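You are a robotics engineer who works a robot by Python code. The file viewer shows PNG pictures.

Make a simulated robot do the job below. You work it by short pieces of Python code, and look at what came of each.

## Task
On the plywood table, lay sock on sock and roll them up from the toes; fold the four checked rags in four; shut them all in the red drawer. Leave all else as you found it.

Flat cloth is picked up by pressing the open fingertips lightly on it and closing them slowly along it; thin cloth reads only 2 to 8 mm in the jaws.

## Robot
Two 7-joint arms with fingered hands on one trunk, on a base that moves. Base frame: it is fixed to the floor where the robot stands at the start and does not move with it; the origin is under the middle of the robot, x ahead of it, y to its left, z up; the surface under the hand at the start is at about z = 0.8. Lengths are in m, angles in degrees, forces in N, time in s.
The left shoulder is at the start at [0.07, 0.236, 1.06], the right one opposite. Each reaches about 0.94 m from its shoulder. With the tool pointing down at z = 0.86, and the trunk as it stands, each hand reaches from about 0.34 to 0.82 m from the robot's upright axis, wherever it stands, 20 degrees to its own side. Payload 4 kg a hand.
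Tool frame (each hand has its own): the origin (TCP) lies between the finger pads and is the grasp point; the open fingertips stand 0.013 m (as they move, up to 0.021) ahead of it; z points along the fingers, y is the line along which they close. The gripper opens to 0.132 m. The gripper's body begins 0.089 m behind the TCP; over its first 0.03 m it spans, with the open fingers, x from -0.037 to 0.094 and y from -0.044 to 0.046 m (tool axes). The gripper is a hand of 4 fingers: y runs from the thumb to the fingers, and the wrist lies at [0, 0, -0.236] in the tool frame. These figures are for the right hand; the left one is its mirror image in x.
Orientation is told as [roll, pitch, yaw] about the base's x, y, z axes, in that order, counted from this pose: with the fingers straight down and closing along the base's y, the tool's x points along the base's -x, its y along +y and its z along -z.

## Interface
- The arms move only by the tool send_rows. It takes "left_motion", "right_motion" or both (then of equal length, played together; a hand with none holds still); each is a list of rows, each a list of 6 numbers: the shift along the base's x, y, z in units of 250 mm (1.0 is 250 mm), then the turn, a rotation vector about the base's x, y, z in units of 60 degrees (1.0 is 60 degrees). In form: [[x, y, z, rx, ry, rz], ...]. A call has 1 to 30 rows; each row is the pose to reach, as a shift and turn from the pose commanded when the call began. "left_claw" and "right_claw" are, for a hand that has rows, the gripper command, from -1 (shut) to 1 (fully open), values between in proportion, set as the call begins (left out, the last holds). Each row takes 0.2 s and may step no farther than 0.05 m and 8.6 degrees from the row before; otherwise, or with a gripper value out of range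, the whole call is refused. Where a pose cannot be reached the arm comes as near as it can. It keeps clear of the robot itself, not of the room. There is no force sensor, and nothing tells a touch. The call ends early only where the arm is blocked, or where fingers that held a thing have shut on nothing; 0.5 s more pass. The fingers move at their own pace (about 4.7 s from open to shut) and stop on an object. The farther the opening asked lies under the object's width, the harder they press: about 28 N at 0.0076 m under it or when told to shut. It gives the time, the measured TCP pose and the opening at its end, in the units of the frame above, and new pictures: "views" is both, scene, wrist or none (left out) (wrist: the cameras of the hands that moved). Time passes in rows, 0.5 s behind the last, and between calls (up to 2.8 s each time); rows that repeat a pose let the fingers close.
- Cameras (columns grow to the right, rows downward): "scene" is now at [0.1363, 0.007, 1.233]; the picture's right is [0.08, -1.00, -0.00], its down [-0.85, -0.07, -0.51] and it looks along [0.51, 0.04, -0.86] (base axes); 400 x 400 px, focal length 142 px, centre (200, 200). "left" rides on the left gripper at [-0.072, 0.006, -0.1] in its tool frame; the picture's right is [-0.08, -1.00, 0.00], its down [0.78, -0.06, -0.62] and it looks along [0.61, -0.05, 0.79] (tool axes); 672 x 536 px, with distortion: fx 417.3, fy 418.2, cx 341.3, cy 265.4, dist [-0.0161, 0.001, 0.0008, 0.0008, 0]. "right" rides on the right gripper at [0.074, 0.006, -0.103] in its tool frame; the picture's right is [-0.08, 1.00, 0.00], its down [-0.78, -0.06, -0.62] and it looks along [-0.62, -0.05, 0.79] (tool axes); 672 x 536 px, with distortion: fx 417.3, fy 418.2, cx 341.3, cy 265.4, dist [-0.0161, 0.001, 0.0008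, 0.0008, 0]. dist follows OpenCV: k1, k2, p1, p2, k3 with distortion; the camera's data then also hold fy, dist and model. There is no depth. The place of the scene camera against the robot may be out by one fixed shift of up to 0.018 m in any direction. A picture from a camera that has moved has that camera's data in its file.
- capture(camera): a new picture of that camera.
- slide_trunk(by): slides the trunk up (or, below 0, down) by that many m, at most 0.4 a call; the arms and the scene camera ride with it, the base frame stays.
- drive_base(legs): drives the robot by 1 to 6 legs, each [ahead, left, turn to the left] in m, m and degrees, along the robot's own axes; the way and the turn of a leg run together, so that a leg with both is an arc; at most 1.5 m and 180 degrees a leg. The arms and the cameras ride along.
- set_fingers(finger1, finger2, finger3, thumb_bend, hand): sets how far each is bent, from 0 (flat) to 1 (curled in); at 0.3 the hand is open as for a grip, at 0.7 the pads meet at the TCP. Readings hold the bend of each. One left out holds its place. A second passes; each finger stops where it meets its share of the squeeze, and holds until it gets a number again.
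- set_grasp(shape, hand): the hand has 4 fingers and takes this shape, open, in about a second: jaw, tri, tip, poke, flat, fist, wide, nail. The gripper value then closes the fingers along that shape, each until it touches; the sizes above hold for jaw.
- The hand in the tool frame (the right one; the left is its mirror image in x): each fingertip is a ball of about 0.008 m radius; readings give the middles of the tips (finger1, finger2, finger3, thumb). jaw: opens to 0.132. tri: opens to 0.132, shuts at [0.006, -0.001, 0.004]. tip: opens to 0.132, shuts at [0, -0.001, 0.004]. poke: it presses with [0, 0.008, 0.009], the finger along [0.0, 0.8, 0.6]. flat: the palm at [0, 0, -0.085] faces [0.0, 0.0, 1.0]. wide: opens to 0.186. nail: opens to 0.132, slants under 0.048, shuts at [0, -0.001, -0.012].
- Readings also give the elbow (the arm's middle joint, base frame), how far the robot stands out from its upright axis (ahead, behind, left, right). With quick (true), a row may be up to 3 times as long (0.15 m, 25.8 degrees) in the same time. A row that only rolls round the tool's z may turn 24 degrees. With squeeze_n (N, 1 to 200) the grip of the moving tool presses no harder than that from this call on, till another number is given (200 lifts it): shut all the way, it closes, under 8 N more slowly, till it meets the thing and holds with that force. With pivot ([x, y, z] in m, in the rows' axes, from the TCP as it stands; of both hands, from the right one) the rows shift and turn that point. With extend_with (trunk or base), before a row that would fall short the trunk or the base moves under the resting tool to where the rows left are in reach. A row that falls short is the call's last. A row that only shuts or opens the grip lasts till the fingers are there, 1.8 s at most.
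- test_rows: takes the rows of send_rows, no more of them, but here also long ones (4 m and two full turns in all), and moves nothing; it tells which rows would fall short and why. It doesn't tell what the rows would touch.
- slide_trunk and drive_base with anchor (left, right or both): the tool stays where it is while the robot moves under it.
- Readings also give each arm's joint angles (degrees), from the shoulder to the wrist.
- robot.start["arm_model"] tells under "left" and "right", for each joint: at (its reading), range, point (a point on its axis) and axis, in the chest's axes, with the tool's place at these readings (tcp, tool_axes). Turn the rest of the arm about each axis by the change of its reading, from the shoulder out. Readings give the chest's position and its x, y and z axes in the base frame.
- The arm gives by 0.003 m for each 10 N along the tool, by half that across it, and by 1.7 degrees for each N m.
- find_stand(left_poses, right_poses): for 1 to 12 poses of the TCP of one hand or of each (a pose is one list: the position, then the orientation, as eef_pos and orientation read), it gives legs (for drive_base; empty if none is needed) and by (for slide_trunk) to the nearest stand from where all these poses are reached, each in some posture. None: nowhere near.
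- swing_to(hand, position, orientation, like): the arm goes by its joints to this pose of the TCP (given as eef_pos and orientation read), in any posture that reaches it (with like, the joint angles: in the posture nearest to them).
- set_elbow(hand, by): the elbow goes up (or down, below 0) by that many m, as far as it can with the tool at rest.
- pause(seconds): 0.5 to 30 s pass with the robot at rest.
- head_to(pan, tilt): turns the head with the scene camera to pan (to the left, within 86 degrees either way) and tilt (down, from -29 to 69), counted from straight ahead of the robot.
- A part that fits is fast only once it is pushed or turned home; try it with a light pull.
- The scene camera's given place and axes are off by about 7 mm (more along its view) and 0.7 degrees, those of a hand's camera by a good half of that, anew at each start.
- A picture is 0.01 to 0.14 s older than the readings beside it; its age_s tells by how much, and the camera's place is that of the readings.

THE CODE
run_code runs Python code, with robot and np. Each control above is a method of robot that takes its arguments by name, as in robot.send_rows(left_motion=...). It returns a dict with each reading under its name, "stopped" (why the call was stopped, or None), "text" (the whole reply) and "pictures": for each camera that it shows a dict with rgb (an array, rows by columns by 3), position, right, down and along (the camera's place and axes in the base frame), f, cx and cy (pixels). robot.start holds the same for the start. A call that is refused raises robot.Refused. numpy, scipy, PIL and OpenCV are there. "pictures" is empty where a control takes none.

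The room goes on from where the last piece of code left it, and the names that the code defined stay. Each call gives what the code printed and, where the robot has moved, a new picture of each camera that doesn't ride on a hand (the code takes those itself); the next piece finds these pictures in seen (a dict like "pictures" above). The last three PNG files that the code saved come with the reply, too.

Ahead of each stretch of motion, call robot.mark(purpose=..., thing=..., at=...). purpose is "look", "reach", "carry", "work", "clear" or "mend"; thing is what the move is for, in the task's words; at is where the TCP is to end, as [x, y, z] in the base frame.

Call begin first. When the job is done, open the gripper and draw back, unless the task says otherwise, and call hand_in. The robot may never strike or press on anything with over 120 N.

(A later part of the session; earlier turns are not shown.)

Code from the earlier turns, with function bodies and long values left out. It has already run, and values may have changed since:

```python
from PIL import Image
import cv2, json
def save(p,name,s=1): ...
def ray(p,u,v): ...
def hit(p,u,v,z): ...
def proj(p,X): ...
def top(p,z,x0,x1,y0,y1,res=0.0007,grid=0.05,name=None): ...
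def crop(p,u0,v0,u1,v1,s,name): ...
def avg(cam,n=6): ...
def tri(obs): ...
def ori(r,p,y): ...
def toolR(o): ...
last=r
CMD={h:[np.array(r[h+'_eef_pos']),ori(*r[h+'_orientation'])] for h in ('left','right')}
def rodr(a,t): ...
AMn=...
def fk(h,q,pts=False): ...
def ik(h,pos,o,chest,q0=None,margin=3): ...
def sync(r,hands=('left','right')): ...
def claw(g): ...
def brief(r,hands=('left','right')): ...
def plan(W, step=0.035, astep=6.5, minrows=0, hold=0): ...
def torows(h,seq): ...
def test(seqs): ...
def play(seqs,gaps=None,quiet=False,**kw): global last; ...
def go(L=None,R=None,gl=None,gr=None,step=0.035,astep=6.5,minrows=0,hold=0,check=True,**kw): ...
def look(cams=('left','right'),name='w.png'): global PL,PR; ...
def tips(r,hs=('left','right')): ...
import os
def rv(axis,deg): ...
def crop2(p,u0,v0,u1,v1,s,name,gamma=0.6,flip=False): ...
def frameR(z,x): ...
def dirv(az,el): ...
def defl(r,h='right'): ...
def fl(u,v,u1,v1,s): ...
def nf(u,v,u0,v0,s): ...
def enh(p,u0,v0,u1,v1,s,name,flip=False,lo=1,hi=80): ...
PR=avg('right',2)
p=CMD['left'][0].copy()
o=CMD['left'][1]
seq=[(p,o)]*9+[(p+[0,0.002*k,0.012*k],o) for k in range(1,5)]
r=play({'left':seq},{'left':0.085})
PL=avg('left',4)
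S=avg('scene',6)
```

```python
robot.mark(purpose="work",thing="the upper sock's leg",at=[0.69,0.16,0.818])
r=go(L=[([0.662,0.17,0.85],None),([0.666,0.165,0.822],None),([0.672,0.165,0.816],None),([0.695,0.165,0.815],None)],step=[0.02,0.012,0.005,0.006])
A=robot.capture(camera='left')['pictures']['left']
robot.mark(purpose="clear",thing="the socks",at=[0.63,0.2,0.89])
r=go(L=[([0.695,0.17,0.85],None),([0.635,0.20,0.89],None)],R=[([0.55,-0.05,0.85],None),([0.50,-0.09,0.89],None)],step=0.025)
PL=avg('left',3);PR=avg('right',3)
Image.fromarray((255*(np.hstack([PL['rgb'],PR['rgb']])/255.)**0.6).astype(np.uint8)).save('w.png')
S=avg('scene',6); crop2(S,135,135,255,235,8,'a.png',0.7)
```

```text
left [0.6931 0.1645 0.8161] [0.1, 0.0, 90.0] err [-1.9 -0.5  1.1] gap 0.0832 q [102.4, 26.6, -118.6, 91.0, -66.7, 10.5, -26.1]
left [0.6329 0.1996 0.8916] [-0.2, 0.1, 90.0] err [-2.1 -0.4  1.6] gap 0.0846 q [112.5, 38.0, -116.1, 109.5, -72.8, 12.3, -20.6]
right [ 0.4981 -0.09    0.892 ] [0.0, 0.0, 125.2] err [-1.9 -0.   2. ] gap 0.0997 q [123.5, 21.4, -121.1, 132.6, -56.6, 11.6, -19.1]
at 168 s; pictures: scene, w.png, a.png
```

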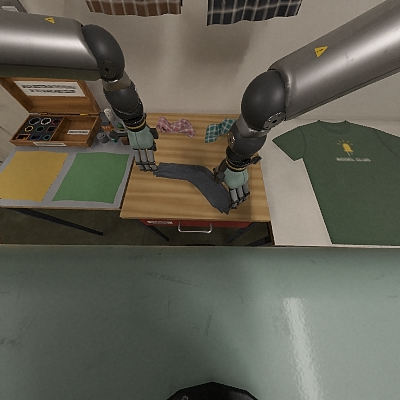

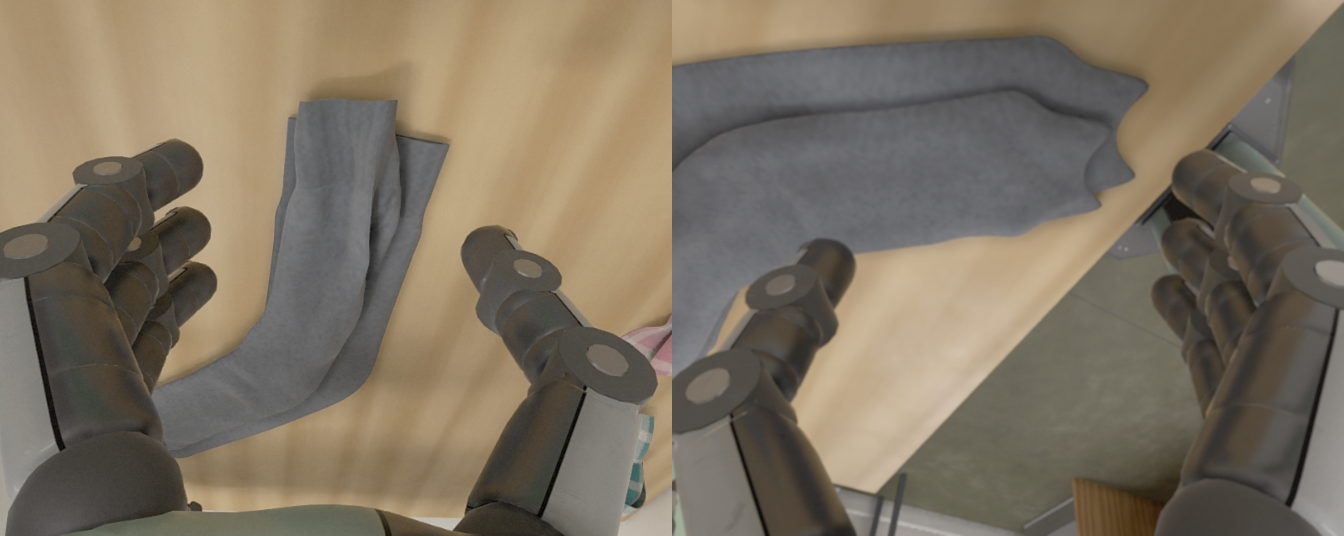

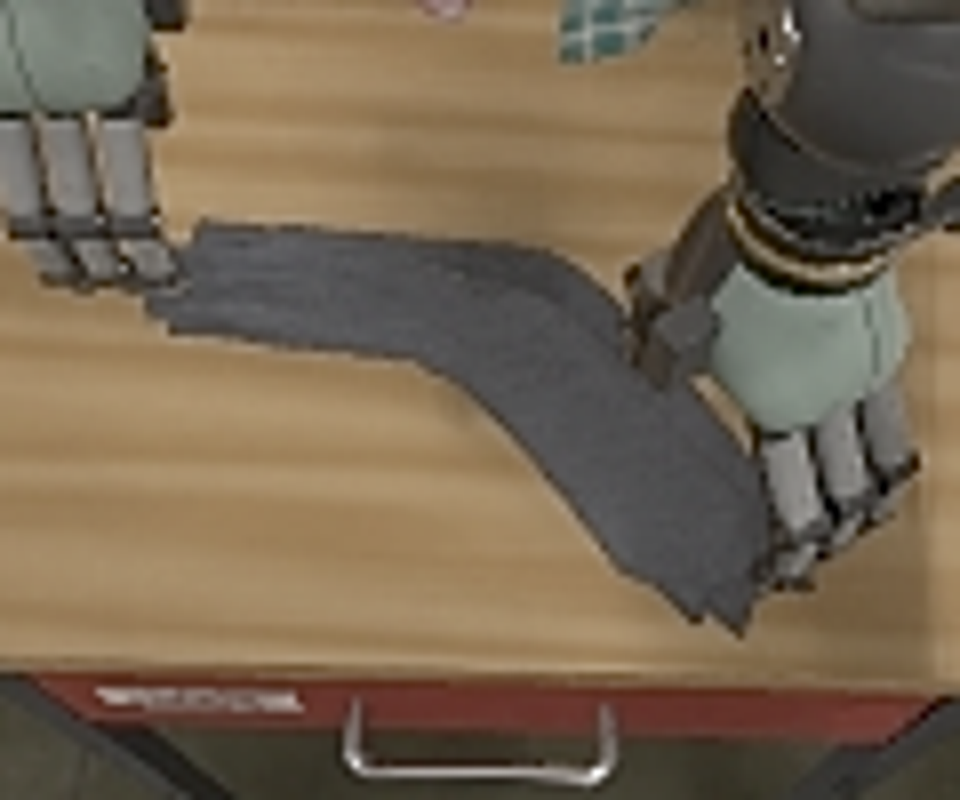

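```python
im=top(PR,0.803,0.39,0.66,-0.2,0.06,res=0.0003); Image.fromarray((255*(im/255.)**0.6).astype(np.uint8)).save('a.png')
im=top(S,0.803,0.39,0.75,-0.2,0.3,res=0.0005); Image.fromarray((255*(im/255.)**0.7).astype(np.uint8)).save('b.png')
def rollori(az,tilt,rear='fingers'):
    # closing along azimuth az; tilt>0: wrist ahead
    o=ori(0,0,az+90 if rear=='fingers' else az-90)
    return rv(np.cross([0,0,1],dirv(az,0)),tilt)*o
print(toolR(rollori(35,40)).round(2))
for bx,cz in [(0.134,1.18),(0.06,1.18),(0.0,1.18),(0.06,1.10),(0.06,1.28)]:
    out=[]
    for p,az in [([0.45,-0.115,0.815],35),([0.53,-0.07,0.825],40),([0.58,-0.03,0.83],60),([0.60,0.05,0.83],82)]:
        s=''
        for t in (-45,-25,30,50):
            q,e=ik('right',p,rollori(az,t),[bx,0,cz],q0=last['right_joint angles'])
            mg=np.min(np.minimum(q-AMn['right']['rng'][:,0],AMn['right']['rng'][:,1]-q))
            s+=('%3.0f'%mg if e<1 else '  X')
        out.append(s)
    print(bx,cz,' | '.join(out))
```

```text
[[ 0.57 -0.63 -0.53]
 [-0.82 -0.44 -0.37]
 [-0.    0.64 -0.77]]
0.134 1.18   X  X 19  7 |   X  6 15  X |  14 19  3  X |  30 35  X  X
0.06 1.18   X  3 14  X |  11 18  6  X |  25 25  X  X |  31 36  X  X
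0.0 1.18   7 13  9  X |  20 22  X  X |  25 27  X  X |  31 35  X  X
0.06 1.1   X  X 14  X |   5 14  5  X |  21 30  X  X |  38 33  X  X
0.06 1.28  14 15 13  X |  15 28  4  X |  19 21  X  X |  23 30  X  X
at 168 s; pictures: a.png, b.png
```

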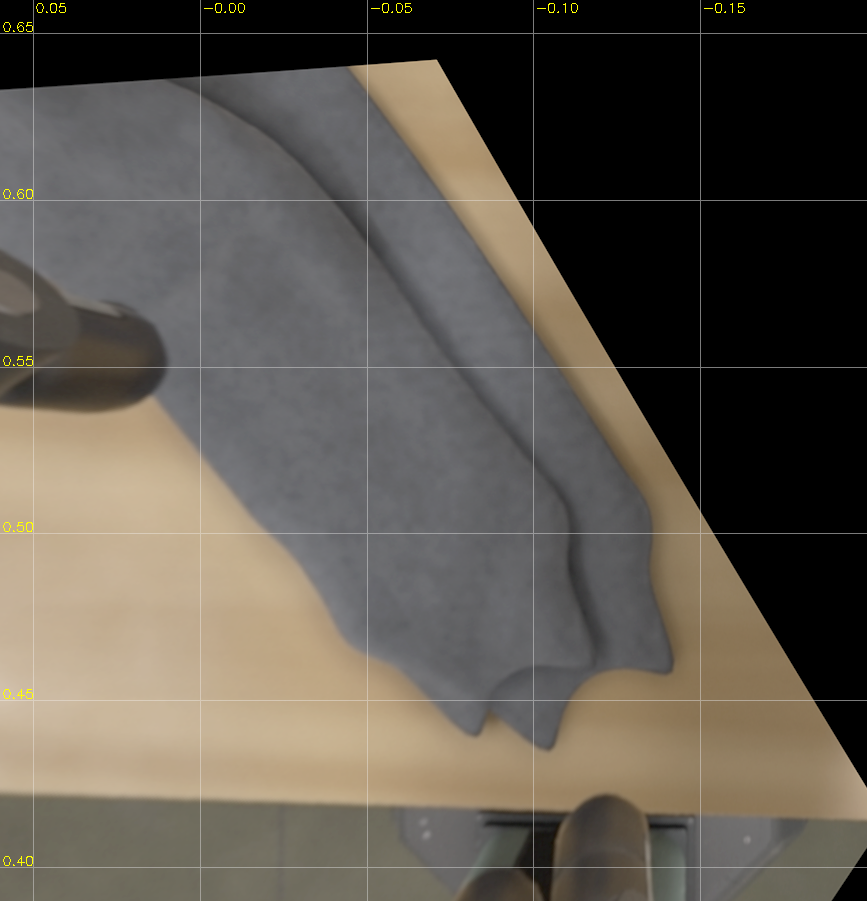

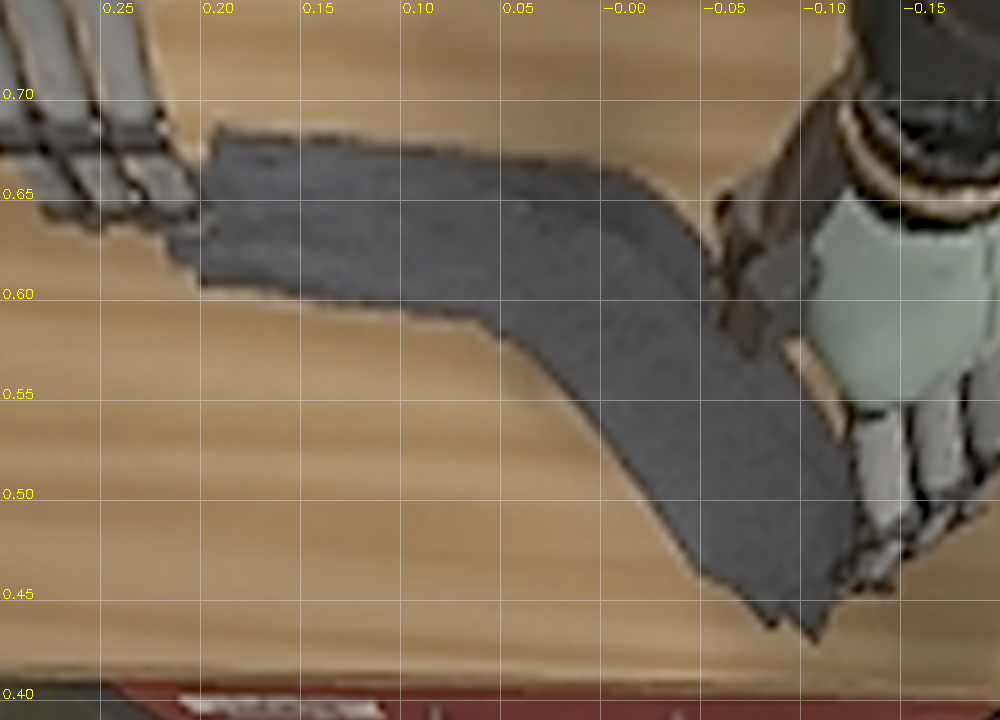

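```python
T0=np.array([0.458,-0.104,0]); e1=dirv(35,0)
def sp(s,z,lat=0): return T0+e1*s+[0,0,z]+np.cross([0,0,1],e1)*lat
robot.mark(purpose="reach",thing="the toes of both socks",at=list(sp(0.03,0.816)))
oLw=rv([1,0,0],-35)*ori(0,0,80)
r=go(R=[(sp(0.03,0.84),rollori(35,0)),(sp(0.03,0.8162),rollori(35,0))],L=[([0.56,0.17,0.88],rv([1,0,0],-25)*ori(0,0,84)),([0.53,0.15,0.87],oLw)],gr=0.04,gl=0.12,step=[0.008,0.006])
A=robot.capture(camera='right')['pictures']['right']
r=go(R=[(None,None)],gr=0,hold=7,squeeze_n=8); tips(r,['right'])
PL=avg('left',3);PR=avg('right',3)
Image.fromarray((255*(np.hstack([A['rgb'],PR['rgb']])/255.)**0.6).astype(np.uint8)).save('w.png')
crop2(PL,100,100,560,460,2,'a.png',0.55,True)
```

```text
left [0.5276 0.1502 0.871 ] [-6.9, 34.3, 77.8] err [-2.4  0.2  1. ] gap 0.1205 q [102.1, 68.1, -114.6, 130.1, -46.2, 11.9, -37.7]
right [ 0.4806 -0.0862  0.8185] [0.2, 0.1, 125.3] err [-2.   0.6  2.3] gap 0.0405 q [113.8, 16.8, -126.1, 131.5, -54.0, -0.4, -18.0]
right [ 0.4816 -0.0852  0.8189] [-0.2, 0.1, 124.9] err [-1.   1.6  2.7] gap 0.0 q [113.8, 16.8, -126.1, 131.6, -54.0, -0.7, -17.6]
   right bend [0.73, 0.69, 0.73, 0.7] tips [[1.2, 4.6], [8.8, 6.6], [-0.9, 5.1], [-10.9, 3.9]]
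at 177 s; pictures: scene, w.png, a.png
```

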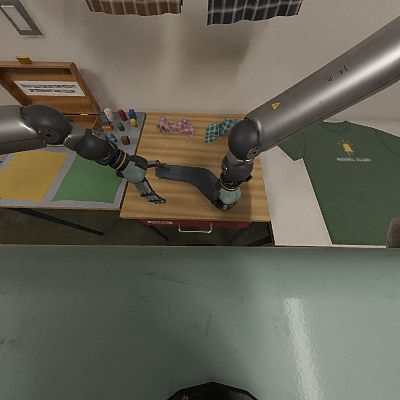

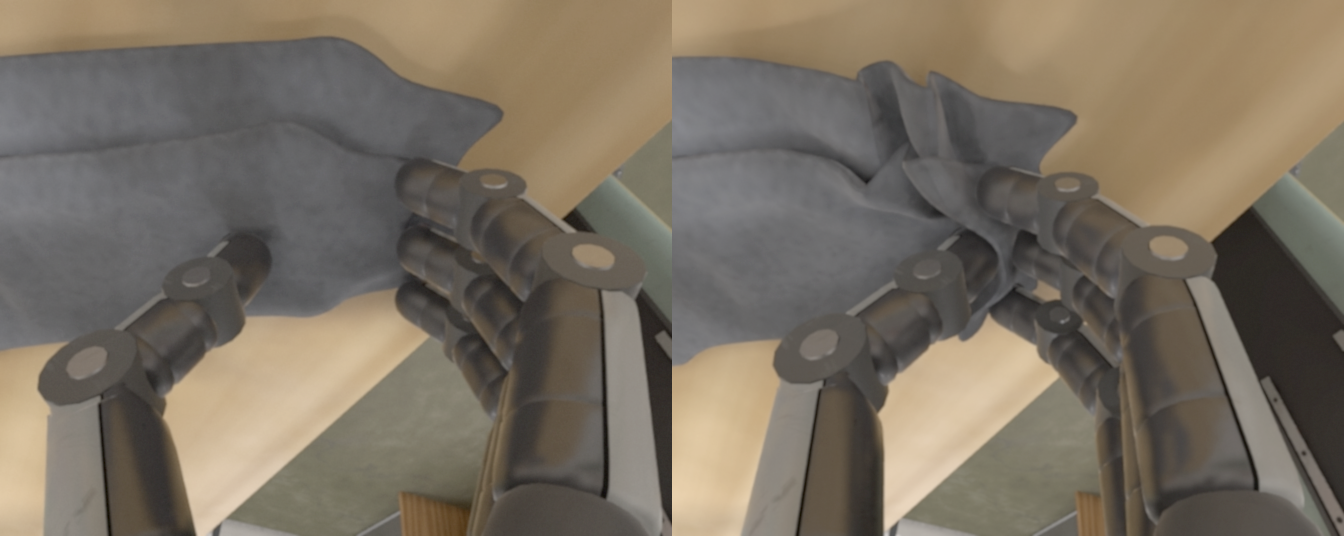

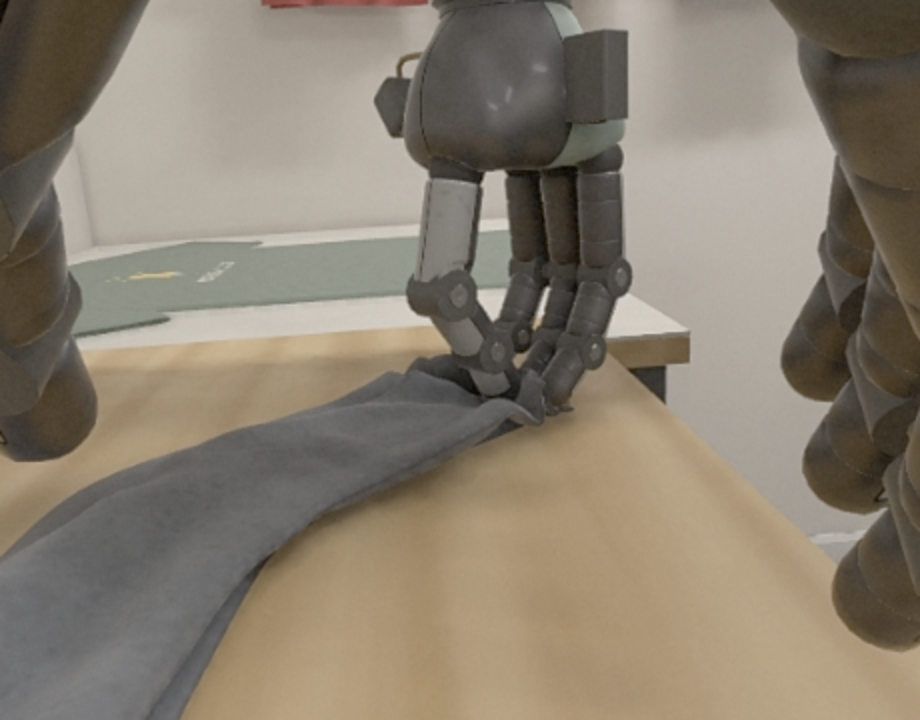

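```python
robot.mark(purpose="work",thing="roll the socks up from the toes",at=list(sp(0.05,0.86)))
r=go(R=[(sp(0.033,0.838),rollori(35,3)),(sp(0.05,0.86),rollori(35,10))],step=0.012); tips(r,['right'])
def shots(lc=(100,100,560,460),ls=1.8):
    global PL,PR
    PL=avg('left',2);PR=avg('right',2)
    a=(255*(PL['rgb'][lc[1]:lc[3],lc[0]:lc[2]][::-1,::-1]/255.)**0.55).astype(np.uint8)
    a=cv2.resize(a,(int(a.shape[1]*536/a.shape[0]),536),interpolation=cv2.INTER_CUBIC)
    Image.fromarray(np.hstack([a,(255*(PR['rgb']/255.)**0.6).astype(np.uint8)])).save('w.png')
shots((170,170,450,400))
```

```text
right [ 0.4968 -0.0744  0.8617] [9.9, -0.2, 125.0] err [-2.2  0.9  1.7] gap 0.0 q [117.6, 13.3, -122.0, 122.0, -58.7, 19.6, -21.7]
   right bend [0.73, 0.68, 0.74, 0.7] tips [[1.2, 4.6], [9.6, 7.0], [-0.8, 4.3], [-9.8, 3.7]]
at 178 s; pictures: scene, w.png
```

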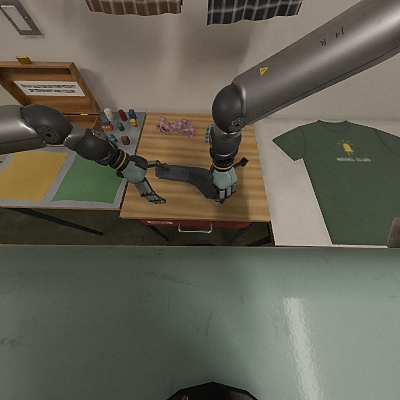

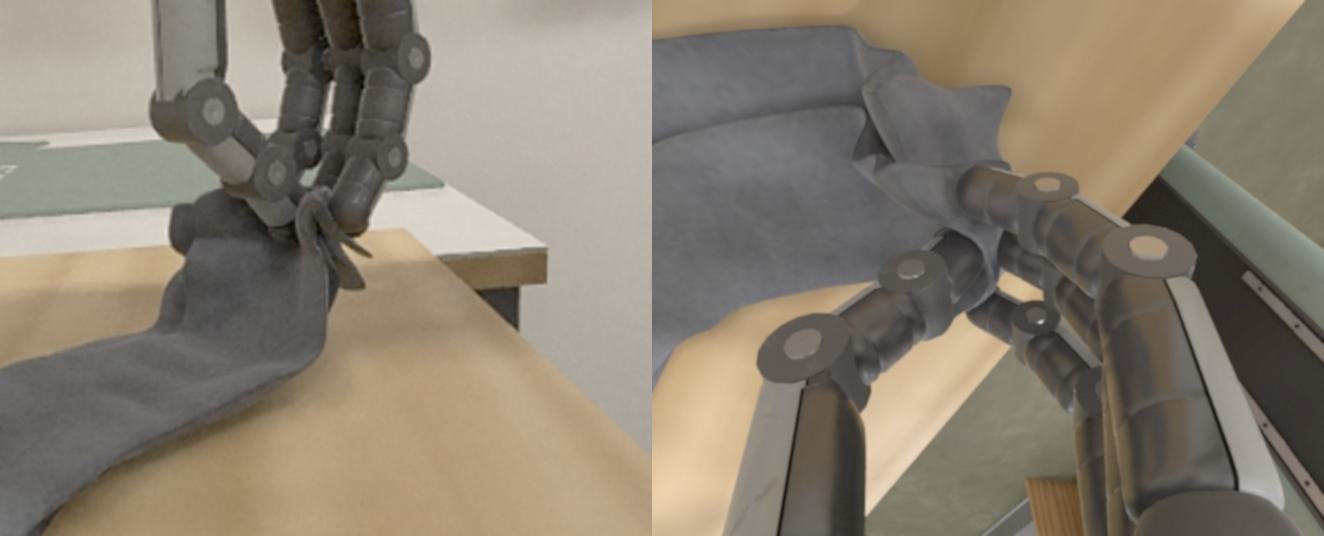

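```python
r=go(R=[(sp(0.08,0.858),rollori(35,18)),(sp(0.108,0.832),rollori(35,25))],step=0.012)
shots((170,150,450,380)); os.rename('w.png','a.png')
seq=[(sp(0.108+0.003*k,0.832),rollori(35,25)) for k in range(1,6)]+[(sp(0.123+0.003*k,0.832+0.010*k),rollori(35,25-5*k)) for k in range(1,5)]
r=play({'right':seq},{'right':0.05})
shots((170,150,450,380))
```

```text
right [ 0.5444 -0.0419  0.8336] [24.8, 0.2, 124.8] err [-2.1  0.2  1.6] gap 0.0 q [111.5, -4.1, -129.6, 92.7, -63.3, 40.5, -36.0]
right [ 0.5671 -0.0253  0.8731] [5.0, -0.2, 125.2] err [-1.5  1.3  1.1] gap 0.0499 q [117.8, 7.8, -121.9, 108.7, -57.5, 22.1, -27.3]
at 182 s; pictures: scene, a.png, w.png
```

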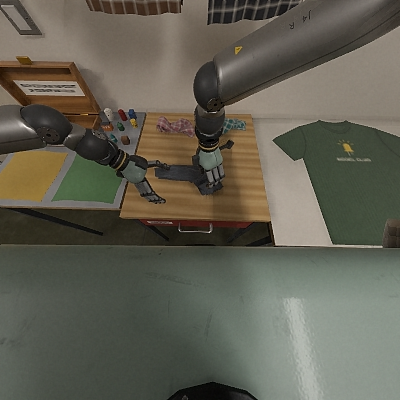

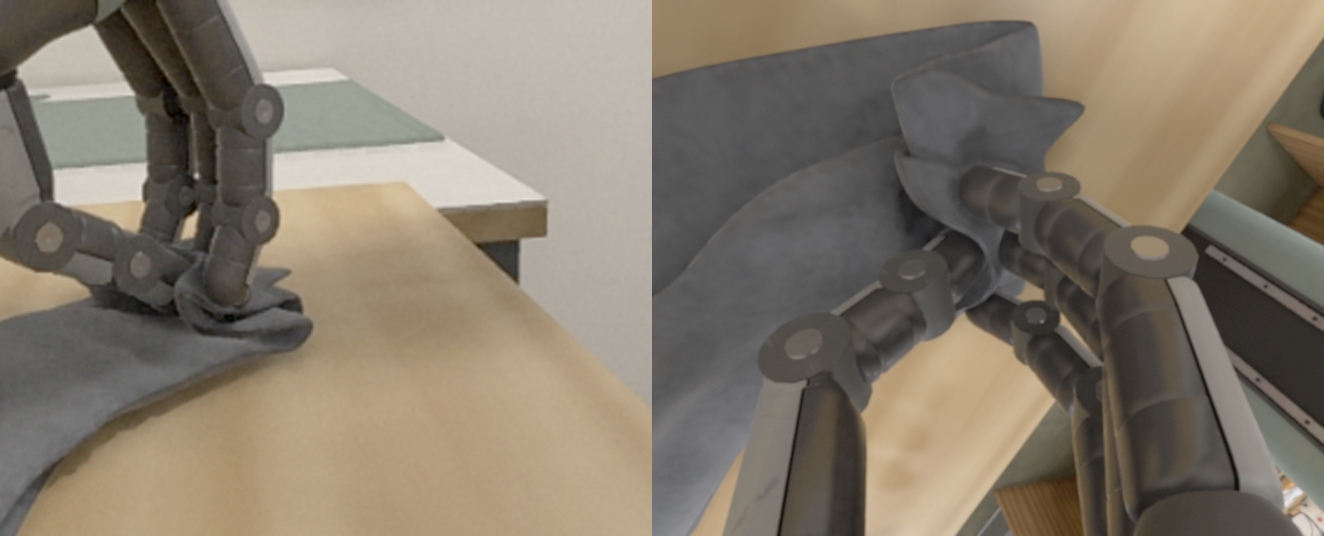

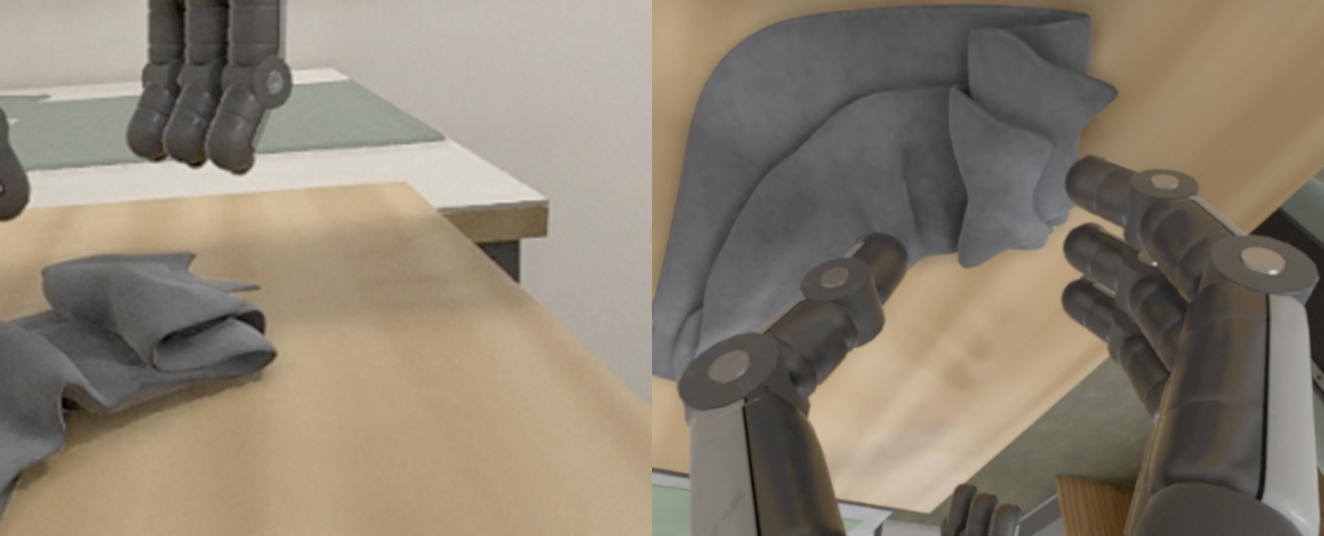

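```python
PL=avg('left',8);PR=avg('right',8)
crop2(PL,310,190,470,300,6,'a.png',0.5,True)
crop2(PR,230,0,500,290,3.5,'b.png',0.55)
im=top(PR,0.818,0.45,0.66,-0.16,0.04,res=0.00025); Image.fromarray((255*(im/255.)**0.6).astype(np.uint8)).save('c.png')
```

```text
at 182 s; pictures: a.png, b.png, c.png
```

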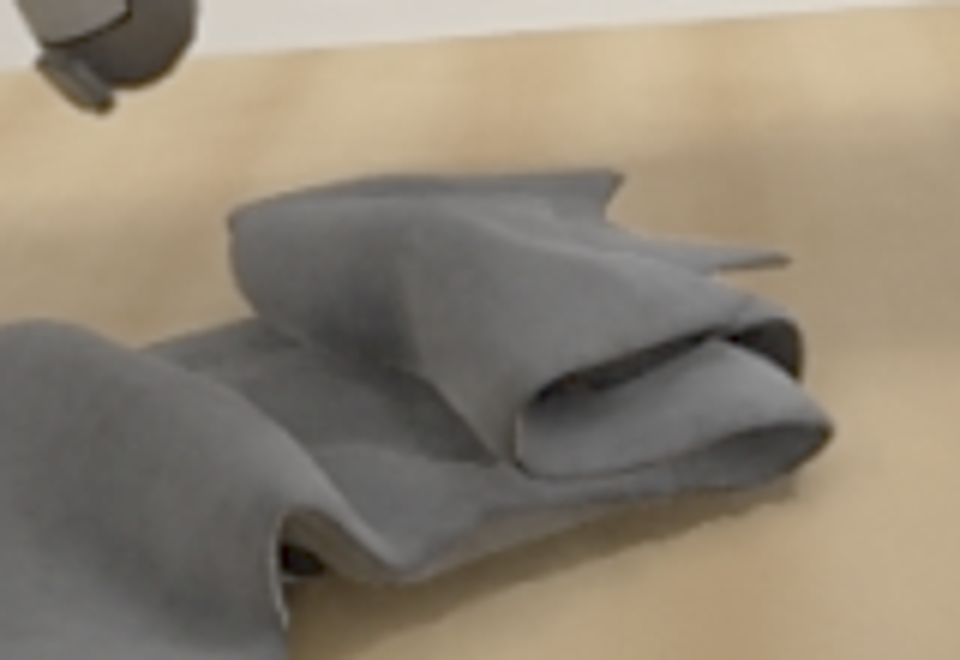

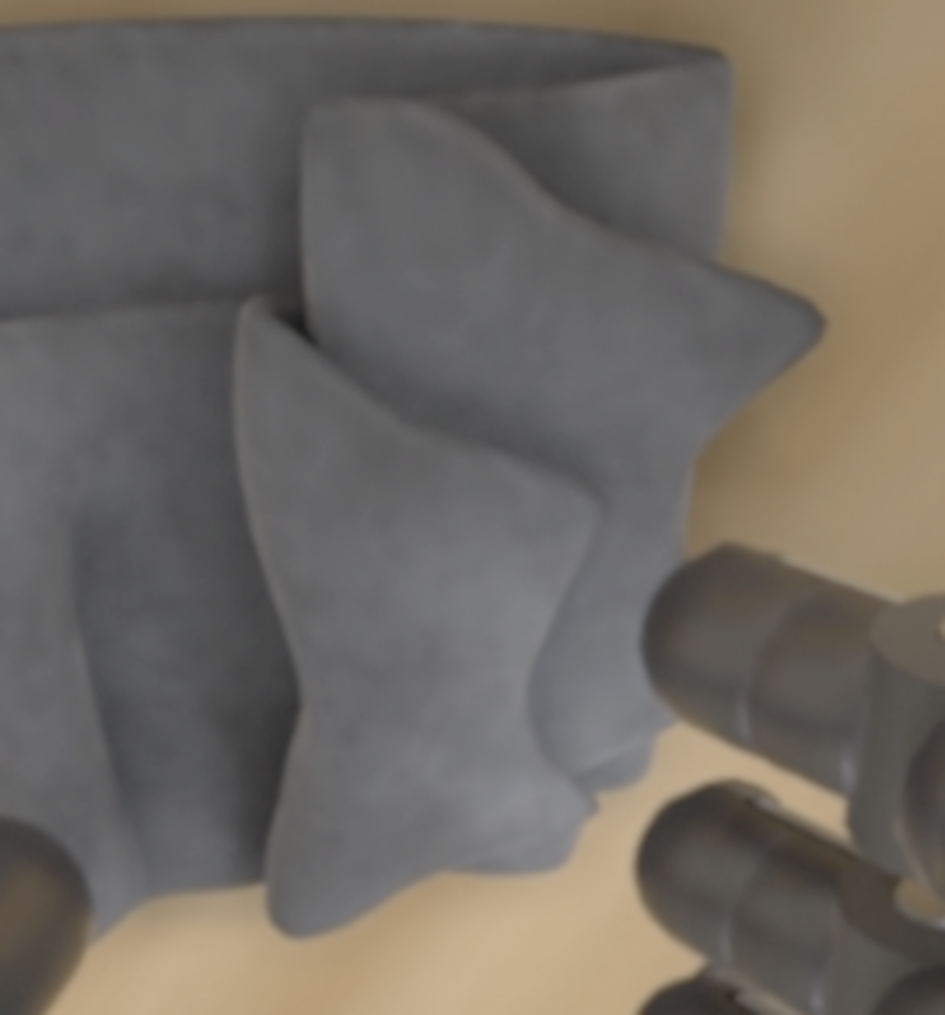

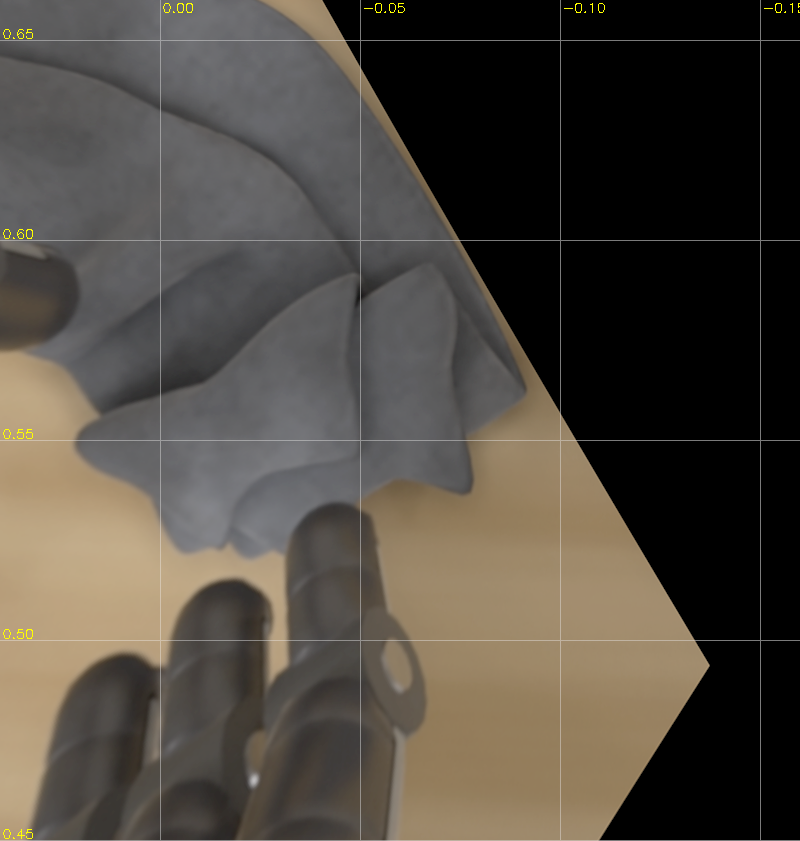

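```python
print('outer spike',tri([(PR,*nf(826,322,230,0,3.5)),(PL,*fl(623,175,470,300,6))]))
print('near crest',tri([(PR,*nf(285,935,230,0,3.5)),(PL,*fl(522,415,470,300,6))]))
print('far crest',tri([(PR,*nf(308,115,230,0,3.5)),(PL,*fl(230,220,470,300,6))]))
def sl(X): d=np.array(X)-T0; return np.round([d@e1,d@np.cross([0,0,1],e1),X[2]],4)
print('rear fold outer',sl(hit(PR,*nf(730,60,230,0,3.5),0.808)))
for z in (0.818,0.825,0.83):
    print(z,'spike',sl(hit(PR,*nf(826,322,230,0,3.5),z)),'notch',sl(hit(PR,*nf(695,470,230,0,3.5),z)),'crest mid',sl(hit(PR,*nf(298,700,230,0,3.5),z)),'upper notch',sl(hit(PR,*nf(528,690,230,0,3.5),z)))
# where the left camera sees the right fingertips (cross-check of the two arms' reckoning)
r=robot.capture(camera='left'); Rm=toolR(ori(*last['right_orientation']))
for t in last['right_fingertips']: print(proj(PL,np.array(last['right_eef_pos'])+Rm@np.array(t)).round(1))
im=PL['rgb'].copy()
for t in last['right_fingertips']:
    u,v=proj(PL,np.array(last['right_eef_pos'])+Rm@np.array(t)); cv2.circle(im,(int(round(u)),int(round(v))),1,(255,0,0),-1)
crop2({'rgb':im},310,250,480,350,5,'a.png',0.5,True)
```

```text
outer spike (array([ 0.5342, -0.0772,  0.8123]), [array([0.4, 0.3]), array([ 0.2, -0.1])])
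near crest (array([0.5478, 0.0228, 0.816 ]), [array([1.8, 0.8]), array([ 1.5, -0.6])])
far crest (array([ 0.5911, -0.067 ,  0.8127]), [array([7.4, 3. ]), array([ 3.3, -0.7])])
rear fold outer [ 0.0892 -0.0476  0.808 ]
0.818 spike [ 0.08   -0.0236  0.818 ] notch [ 0.0934 -0.0089  0.818 ] crest mid [0.141  0.0146 0.818 ] upper notch [0.1129 0.0167 0.818 ]
0.825 spike [ 0.0825 -0.0258  0.825 ] notch [ 0.0954 -0.0117  0.825 ] crest mid [0.1408 0.0107 0.825 ] upper notch [0.1139 0.0128 0.825 ]
0.83 spike [ 0.0844 -0.0273  0.83  ] notch [ 0.0967 -0.0137  0.83  ] crest mid [0.1407 0.0079 0.83  ] upper notch [0.1147 0.0099 0.83  ]
[394.  336.1]
[377.9 333.1]
[359.  330.4]
[463.5 312.7]
at 182 s; pictures: a.png
```

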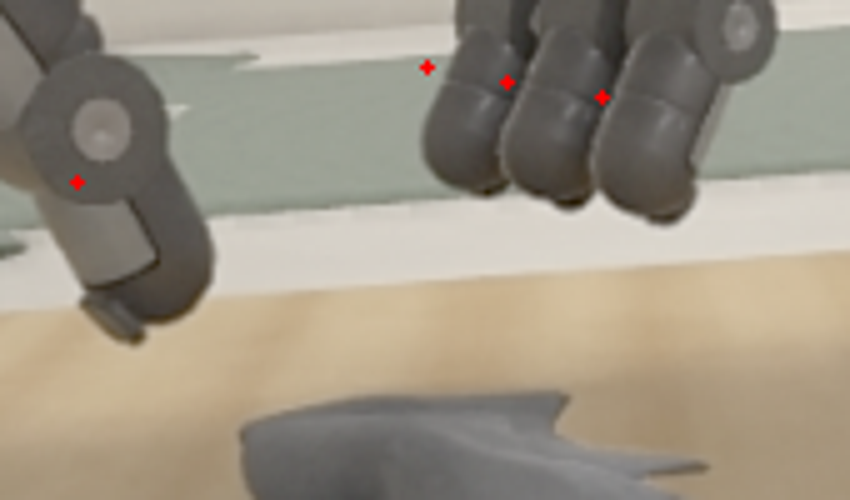

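```python
robot.mark(purpose="mend",thing="the doubled-back toes",at=list(sp(0.108,0.825,0.004)))
r=robot.set_grasp(shape="tip",hand="right")
r=go(R=[(sp(0.11,0.865,0.004),ori(0,0,60)),(sp(0.108,0.838,0.004),ori(0,0,35))],L=[([0.62,0.12,0.85],ori(0,0,82)),([0.636,0.11,0.822],ori(0,0,82))],gr=0.04,gl=0.035,minrows=16)
shots((100,176,560,536))
```

```text
left [0.6342 0.1099 0.8233] [0.4, -0.1, 82.0] err [-1.8 -0.1  1.3] gap 0.0358 q [103.7, 23.5, -116.8, 102.7, -66.9, 7.7, -20.2]
right [ 0.5431 -0.0384  0.8395] [0.2, 0.0, 35.0] err [-1.1  0.4  1.5] gap 0.0403 q [107.3, 15.1, -114.6, 116.9, -64.8, 6.0, 64.6]
at 187 s; pictures: scene, w.png
```

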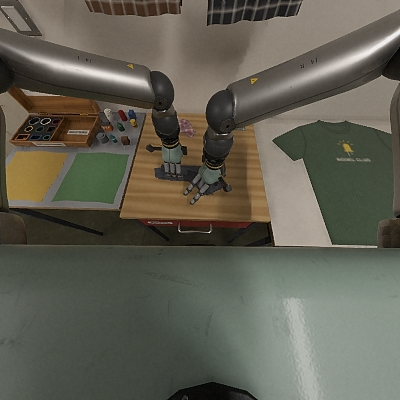

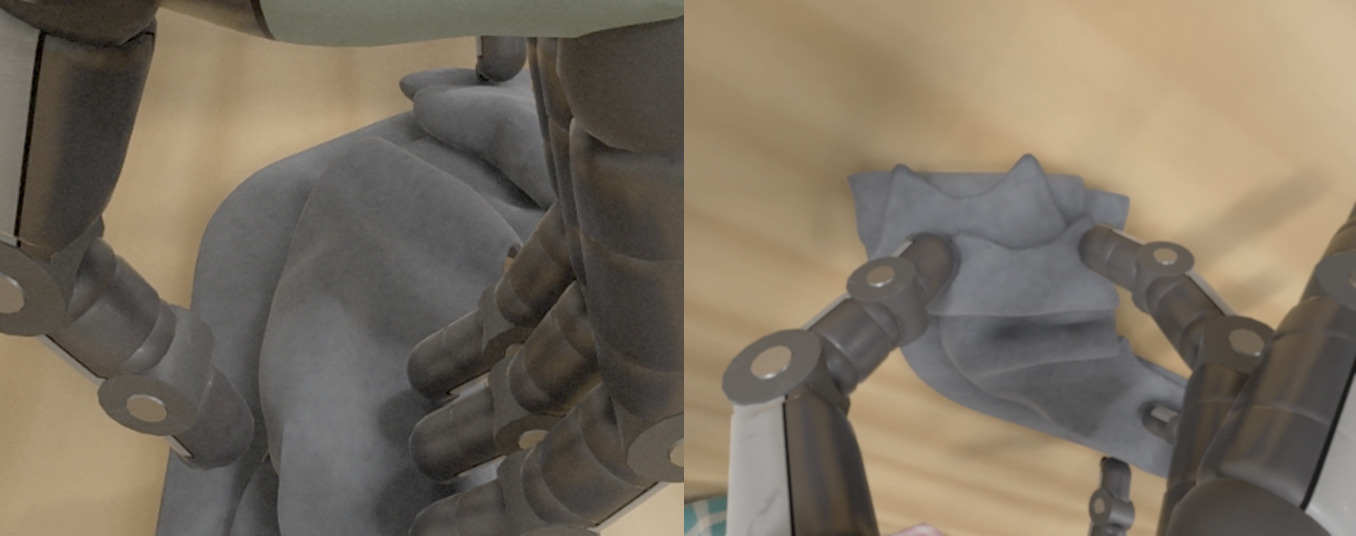

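```python
def ez(r,h): return (r[h+'_eef_pos'][2]-CMD[h][0][2])*1000
r=go(R=[(sp(0.114,0.8215,0.001),None)],L=[([0.636,0.11,0.8135],None)],minrows=3)
for i in range(3):
    dl=0.0015 if ez(r,'left')<2.4 else 0; dr=0.0015 if ez(r,'right')<2.0 else 0
    if not(dl or dr): break
    r=go(R=[(CMD['right'][0]-[0,0,dr],None)],L=[(CMD['left'][0]-[0,0,dl],None)],minrows=1,check=False)
shots((100,176,560,536))
```

```text
left [0.634  0.1096 0.8148] [0.3, -0.1, 82.0] err [-2.  -0.4  1.3] gap 0.0358 q [102.8, 23.3, -117.2, 102.2, -66.3, 7.0, -20.5]
right [ 0.549  -0.0383  0.8239] [0.1, 0.1, 35.1] err [-1.8 -0.5  2.4] gap 0.0386 q [106.2, 14.1, -116.8, 114.8, -63.0, 5.0, 63.2]
left [0.6339 0.1095 0.8144] [0.4, -0.1, 82.0] err [-2.1 -0.5  2.4] gap 0.035 q [102.7, 23.2, -117.2, 102.1, -66.3, 7.1, -20.5]
right [ 0.549  -0.038   0.8237] [0.1, 0.0, 35.1] err [-1.8 -0.2  2.2] gap 0.0416 q [106.2, 14.1, -116.8, 114.8, -63.0, 5.0, 63.1]
left [0.6341 0.1095 0.814 ] [0.5, -0.1, 82.0] err [-1.9 -0.5  3.5] gap 0.0355 q [102.6, 23.2, -117.2, 101.9, -66.3, 7.1, -20.6]
right [ 0.5489 -0.0379  0.8239] [0.1, 0.0, 35.1] err [-1.9 -0.1  2.4] gap 0.0394 q [106.2, 14.0, -116.8, 114.8, -63.0, 5.0, 63.1]
at 190 s; pictures: scene, w.png
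```

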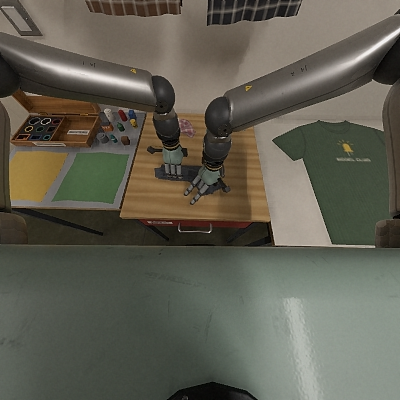

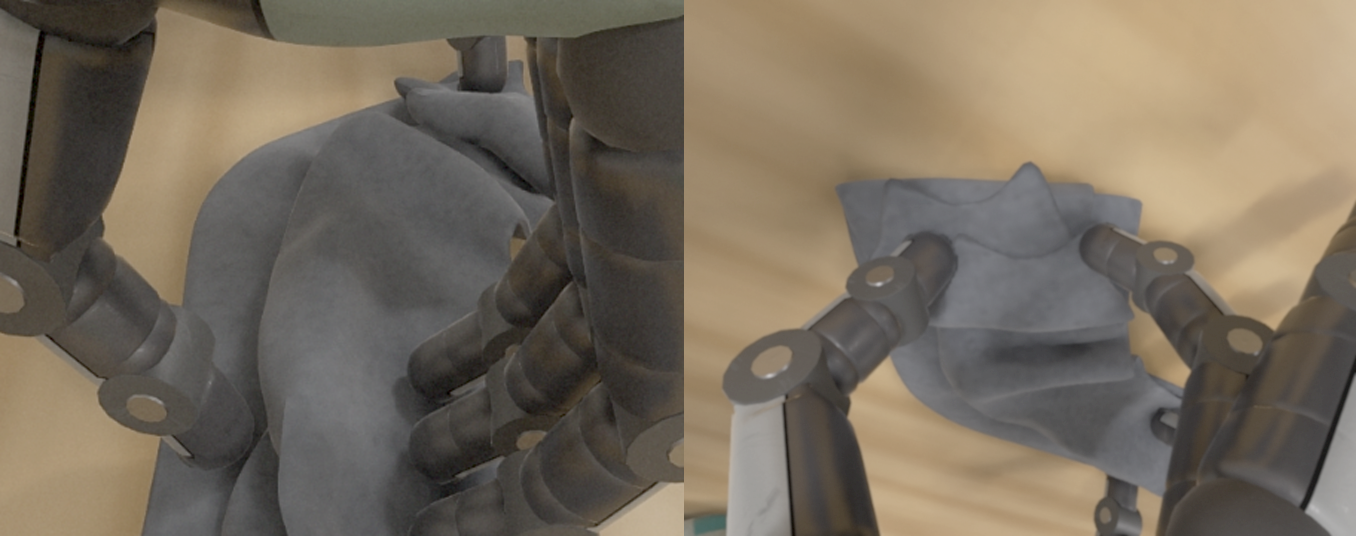

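```python
r=go(R=[(sp(0.095,0.8212,0.001),None),(sp(0.075,0.8195,0.001),None)],step=0.006)
shots((100,176,560,536))
```

```text
right [ 0.5182 -0.0595  0.8223] [-0.1, -0.2, 35.2] err [-0.7  0.7  2.8] gap 0.0386 q [106.3, 17.4, -116.9, 122.6, -63.5, 1.4, 66.6]
at 192 s; pictures: scene, w.png
```

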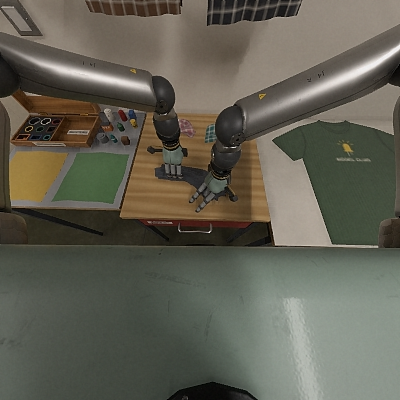

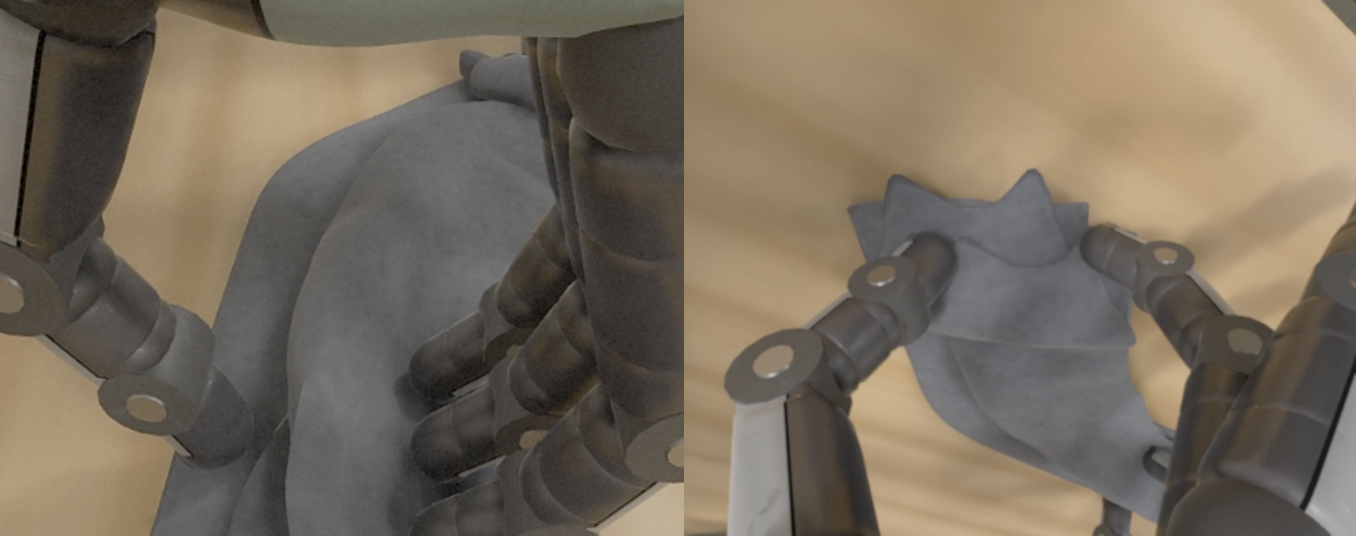

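```python
r=go(R=[(sp(0.05,0.8185,0.001),None)],step=0.006)
if ez(r,'right')<2: dz=0.8165
else: dz=0.8175
r=go(R=[(sp(0.028,dz,0.001),None)],step=0.006)
shots((100,176,560,536))
```

```text
right [ 0.4965 -0.0745  0.8199] [0.1, 0.0, 35.2] err [-1.9  0.   1.4] gap 0.0392 q [106.1, 19.7, -117.2, 127.4, -63.7, -0.7, 68.8]
right [ 0.4788 -0.0877  0.8182] [0.1, 0.0, 35.2] err [-1.6 -0.6  1.7] gap 0.0387 q [106.8, 21.0, -118.6, 131.6, -63.0, -2.5, 70.8]
at 195 s; pictures: scene, w.png
```

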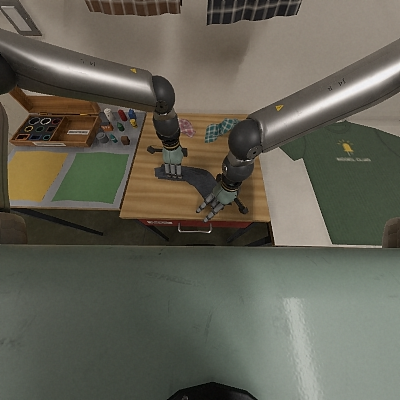

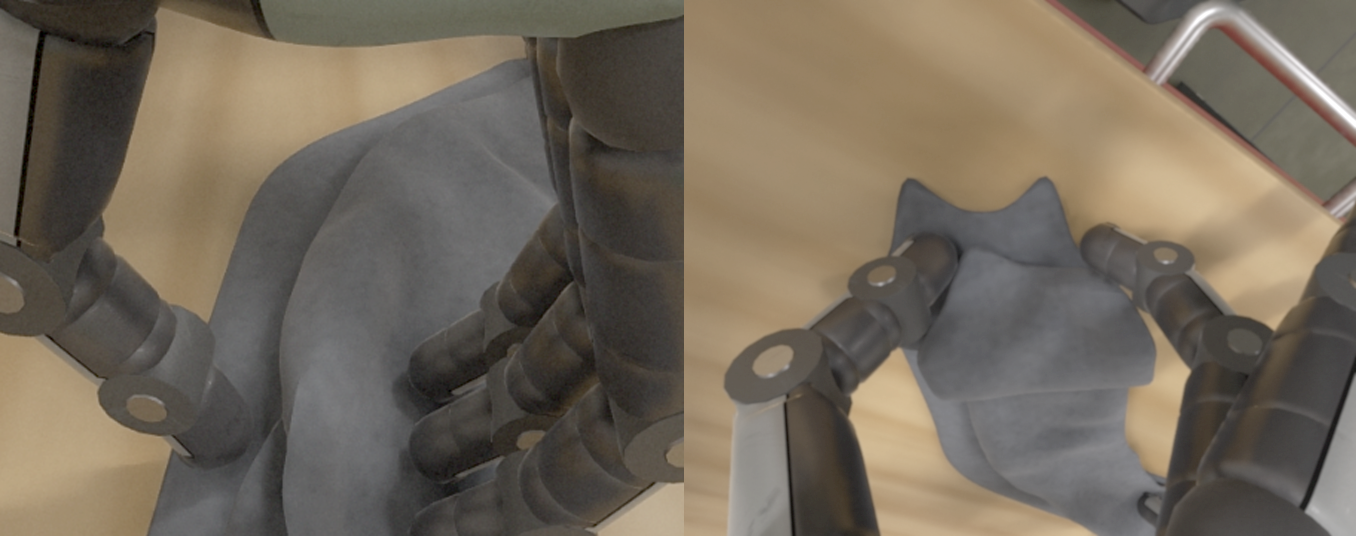

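```python
r=go(R=[(sp(0.032,0.826,0.001),None),(sp(0.048,0.826,0.002),None),(sp(0.051,0.8168,0.002),None),(sp(0.03,0.8162,0.002),None),(sp(0.012,0.816,0.002),None)],step=0.007)
shots((100,176,560,536))
```

```text
right [ 0.4657 -0.0953  0.8172] [0.1, 0.0, 35.2] err [-1.   0.2  1.2] gap 0.0389 q [106.2, 22.1, -118.3, 134.3, -63.8, -4.0, 72.3]
at 199 s; pictures: scene, w.png
```

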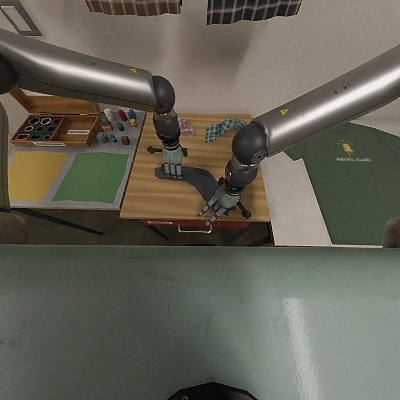

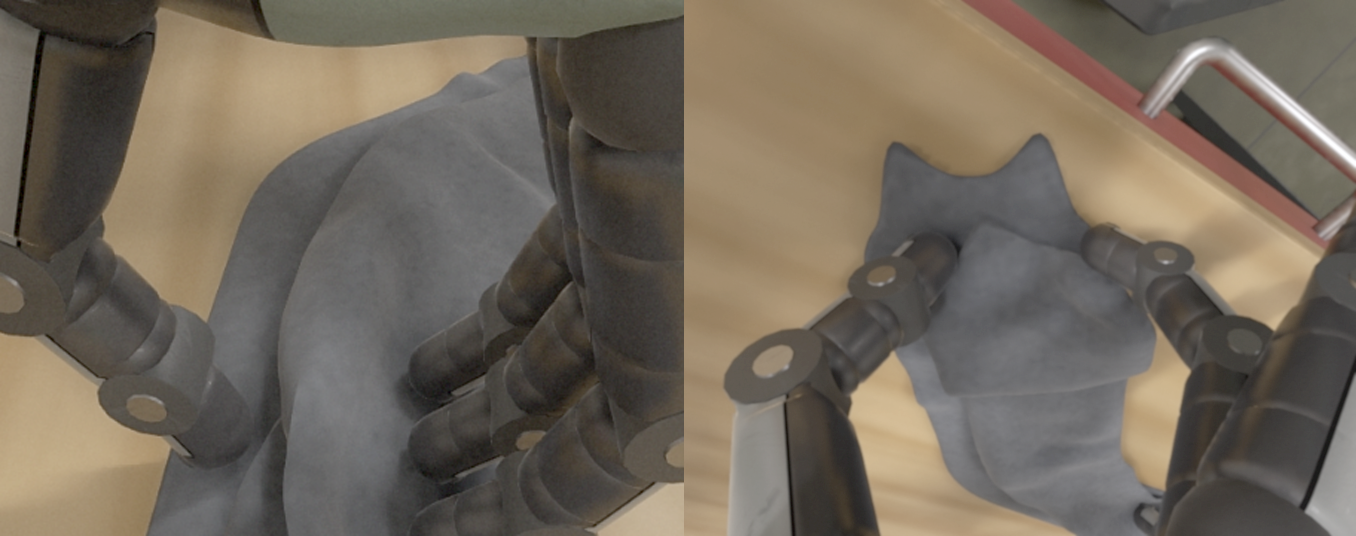

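```python
PR=avg('right',6)
def topsl(p,z,s0,s1,l0,l1,name,res=0.00025,T=None,e=None,gamma=0.6):
    T=T0 if T is None else T; e=e1 if e is None else e; n=np.cross([0,0,1],e)
    ss=np.arange(s1,s0,-res); ls=np.arange(l1,l0,-res); Sg,Lg=np.meshgrid(ss,ls,indexing='ij')
    X=T[None,None]*[1,1,0]+Sg[...,None]*e+Lg[...,None]*n+[0,0,z]
    uv=proj(p,X).astype(np.float32); im=cv2.remap(p['rgb'],uv[...,0],uv[...,1],cv2.INTER_CUBIC)
    im=np.ascontiguousarray((255*(im/255.)**gamma).astype(np.uint8))
    for g in np.arange(np.ceil(s0/0.02)*0.02,s1,0.02):
        k=int((s1-g)/res); cv2.line(im,(0,k),(14,k),(255,255,0),1); cv2.putText(im,'%.2f'%g,(16,k+4),0,0.45,(255,255,0),1)
    for g in np.arange(np.ceil(l0/0.02)*0.02,l1,0.02):
        k=int((l1-g)/res); cv2.line(im,(k,0),(k,14),(255,255,0),1); cv2.putText(im,'%.2f'%g,(k-16,28),0,0.45,(255,255,0),1)
    if name: Image.fromarray(im).save(name)
    return im
topsl(PR,0.809,-0.04,0.16,-0.08,0.09,'a.png');
```

```text
at 199 s; pictures: a.png
```

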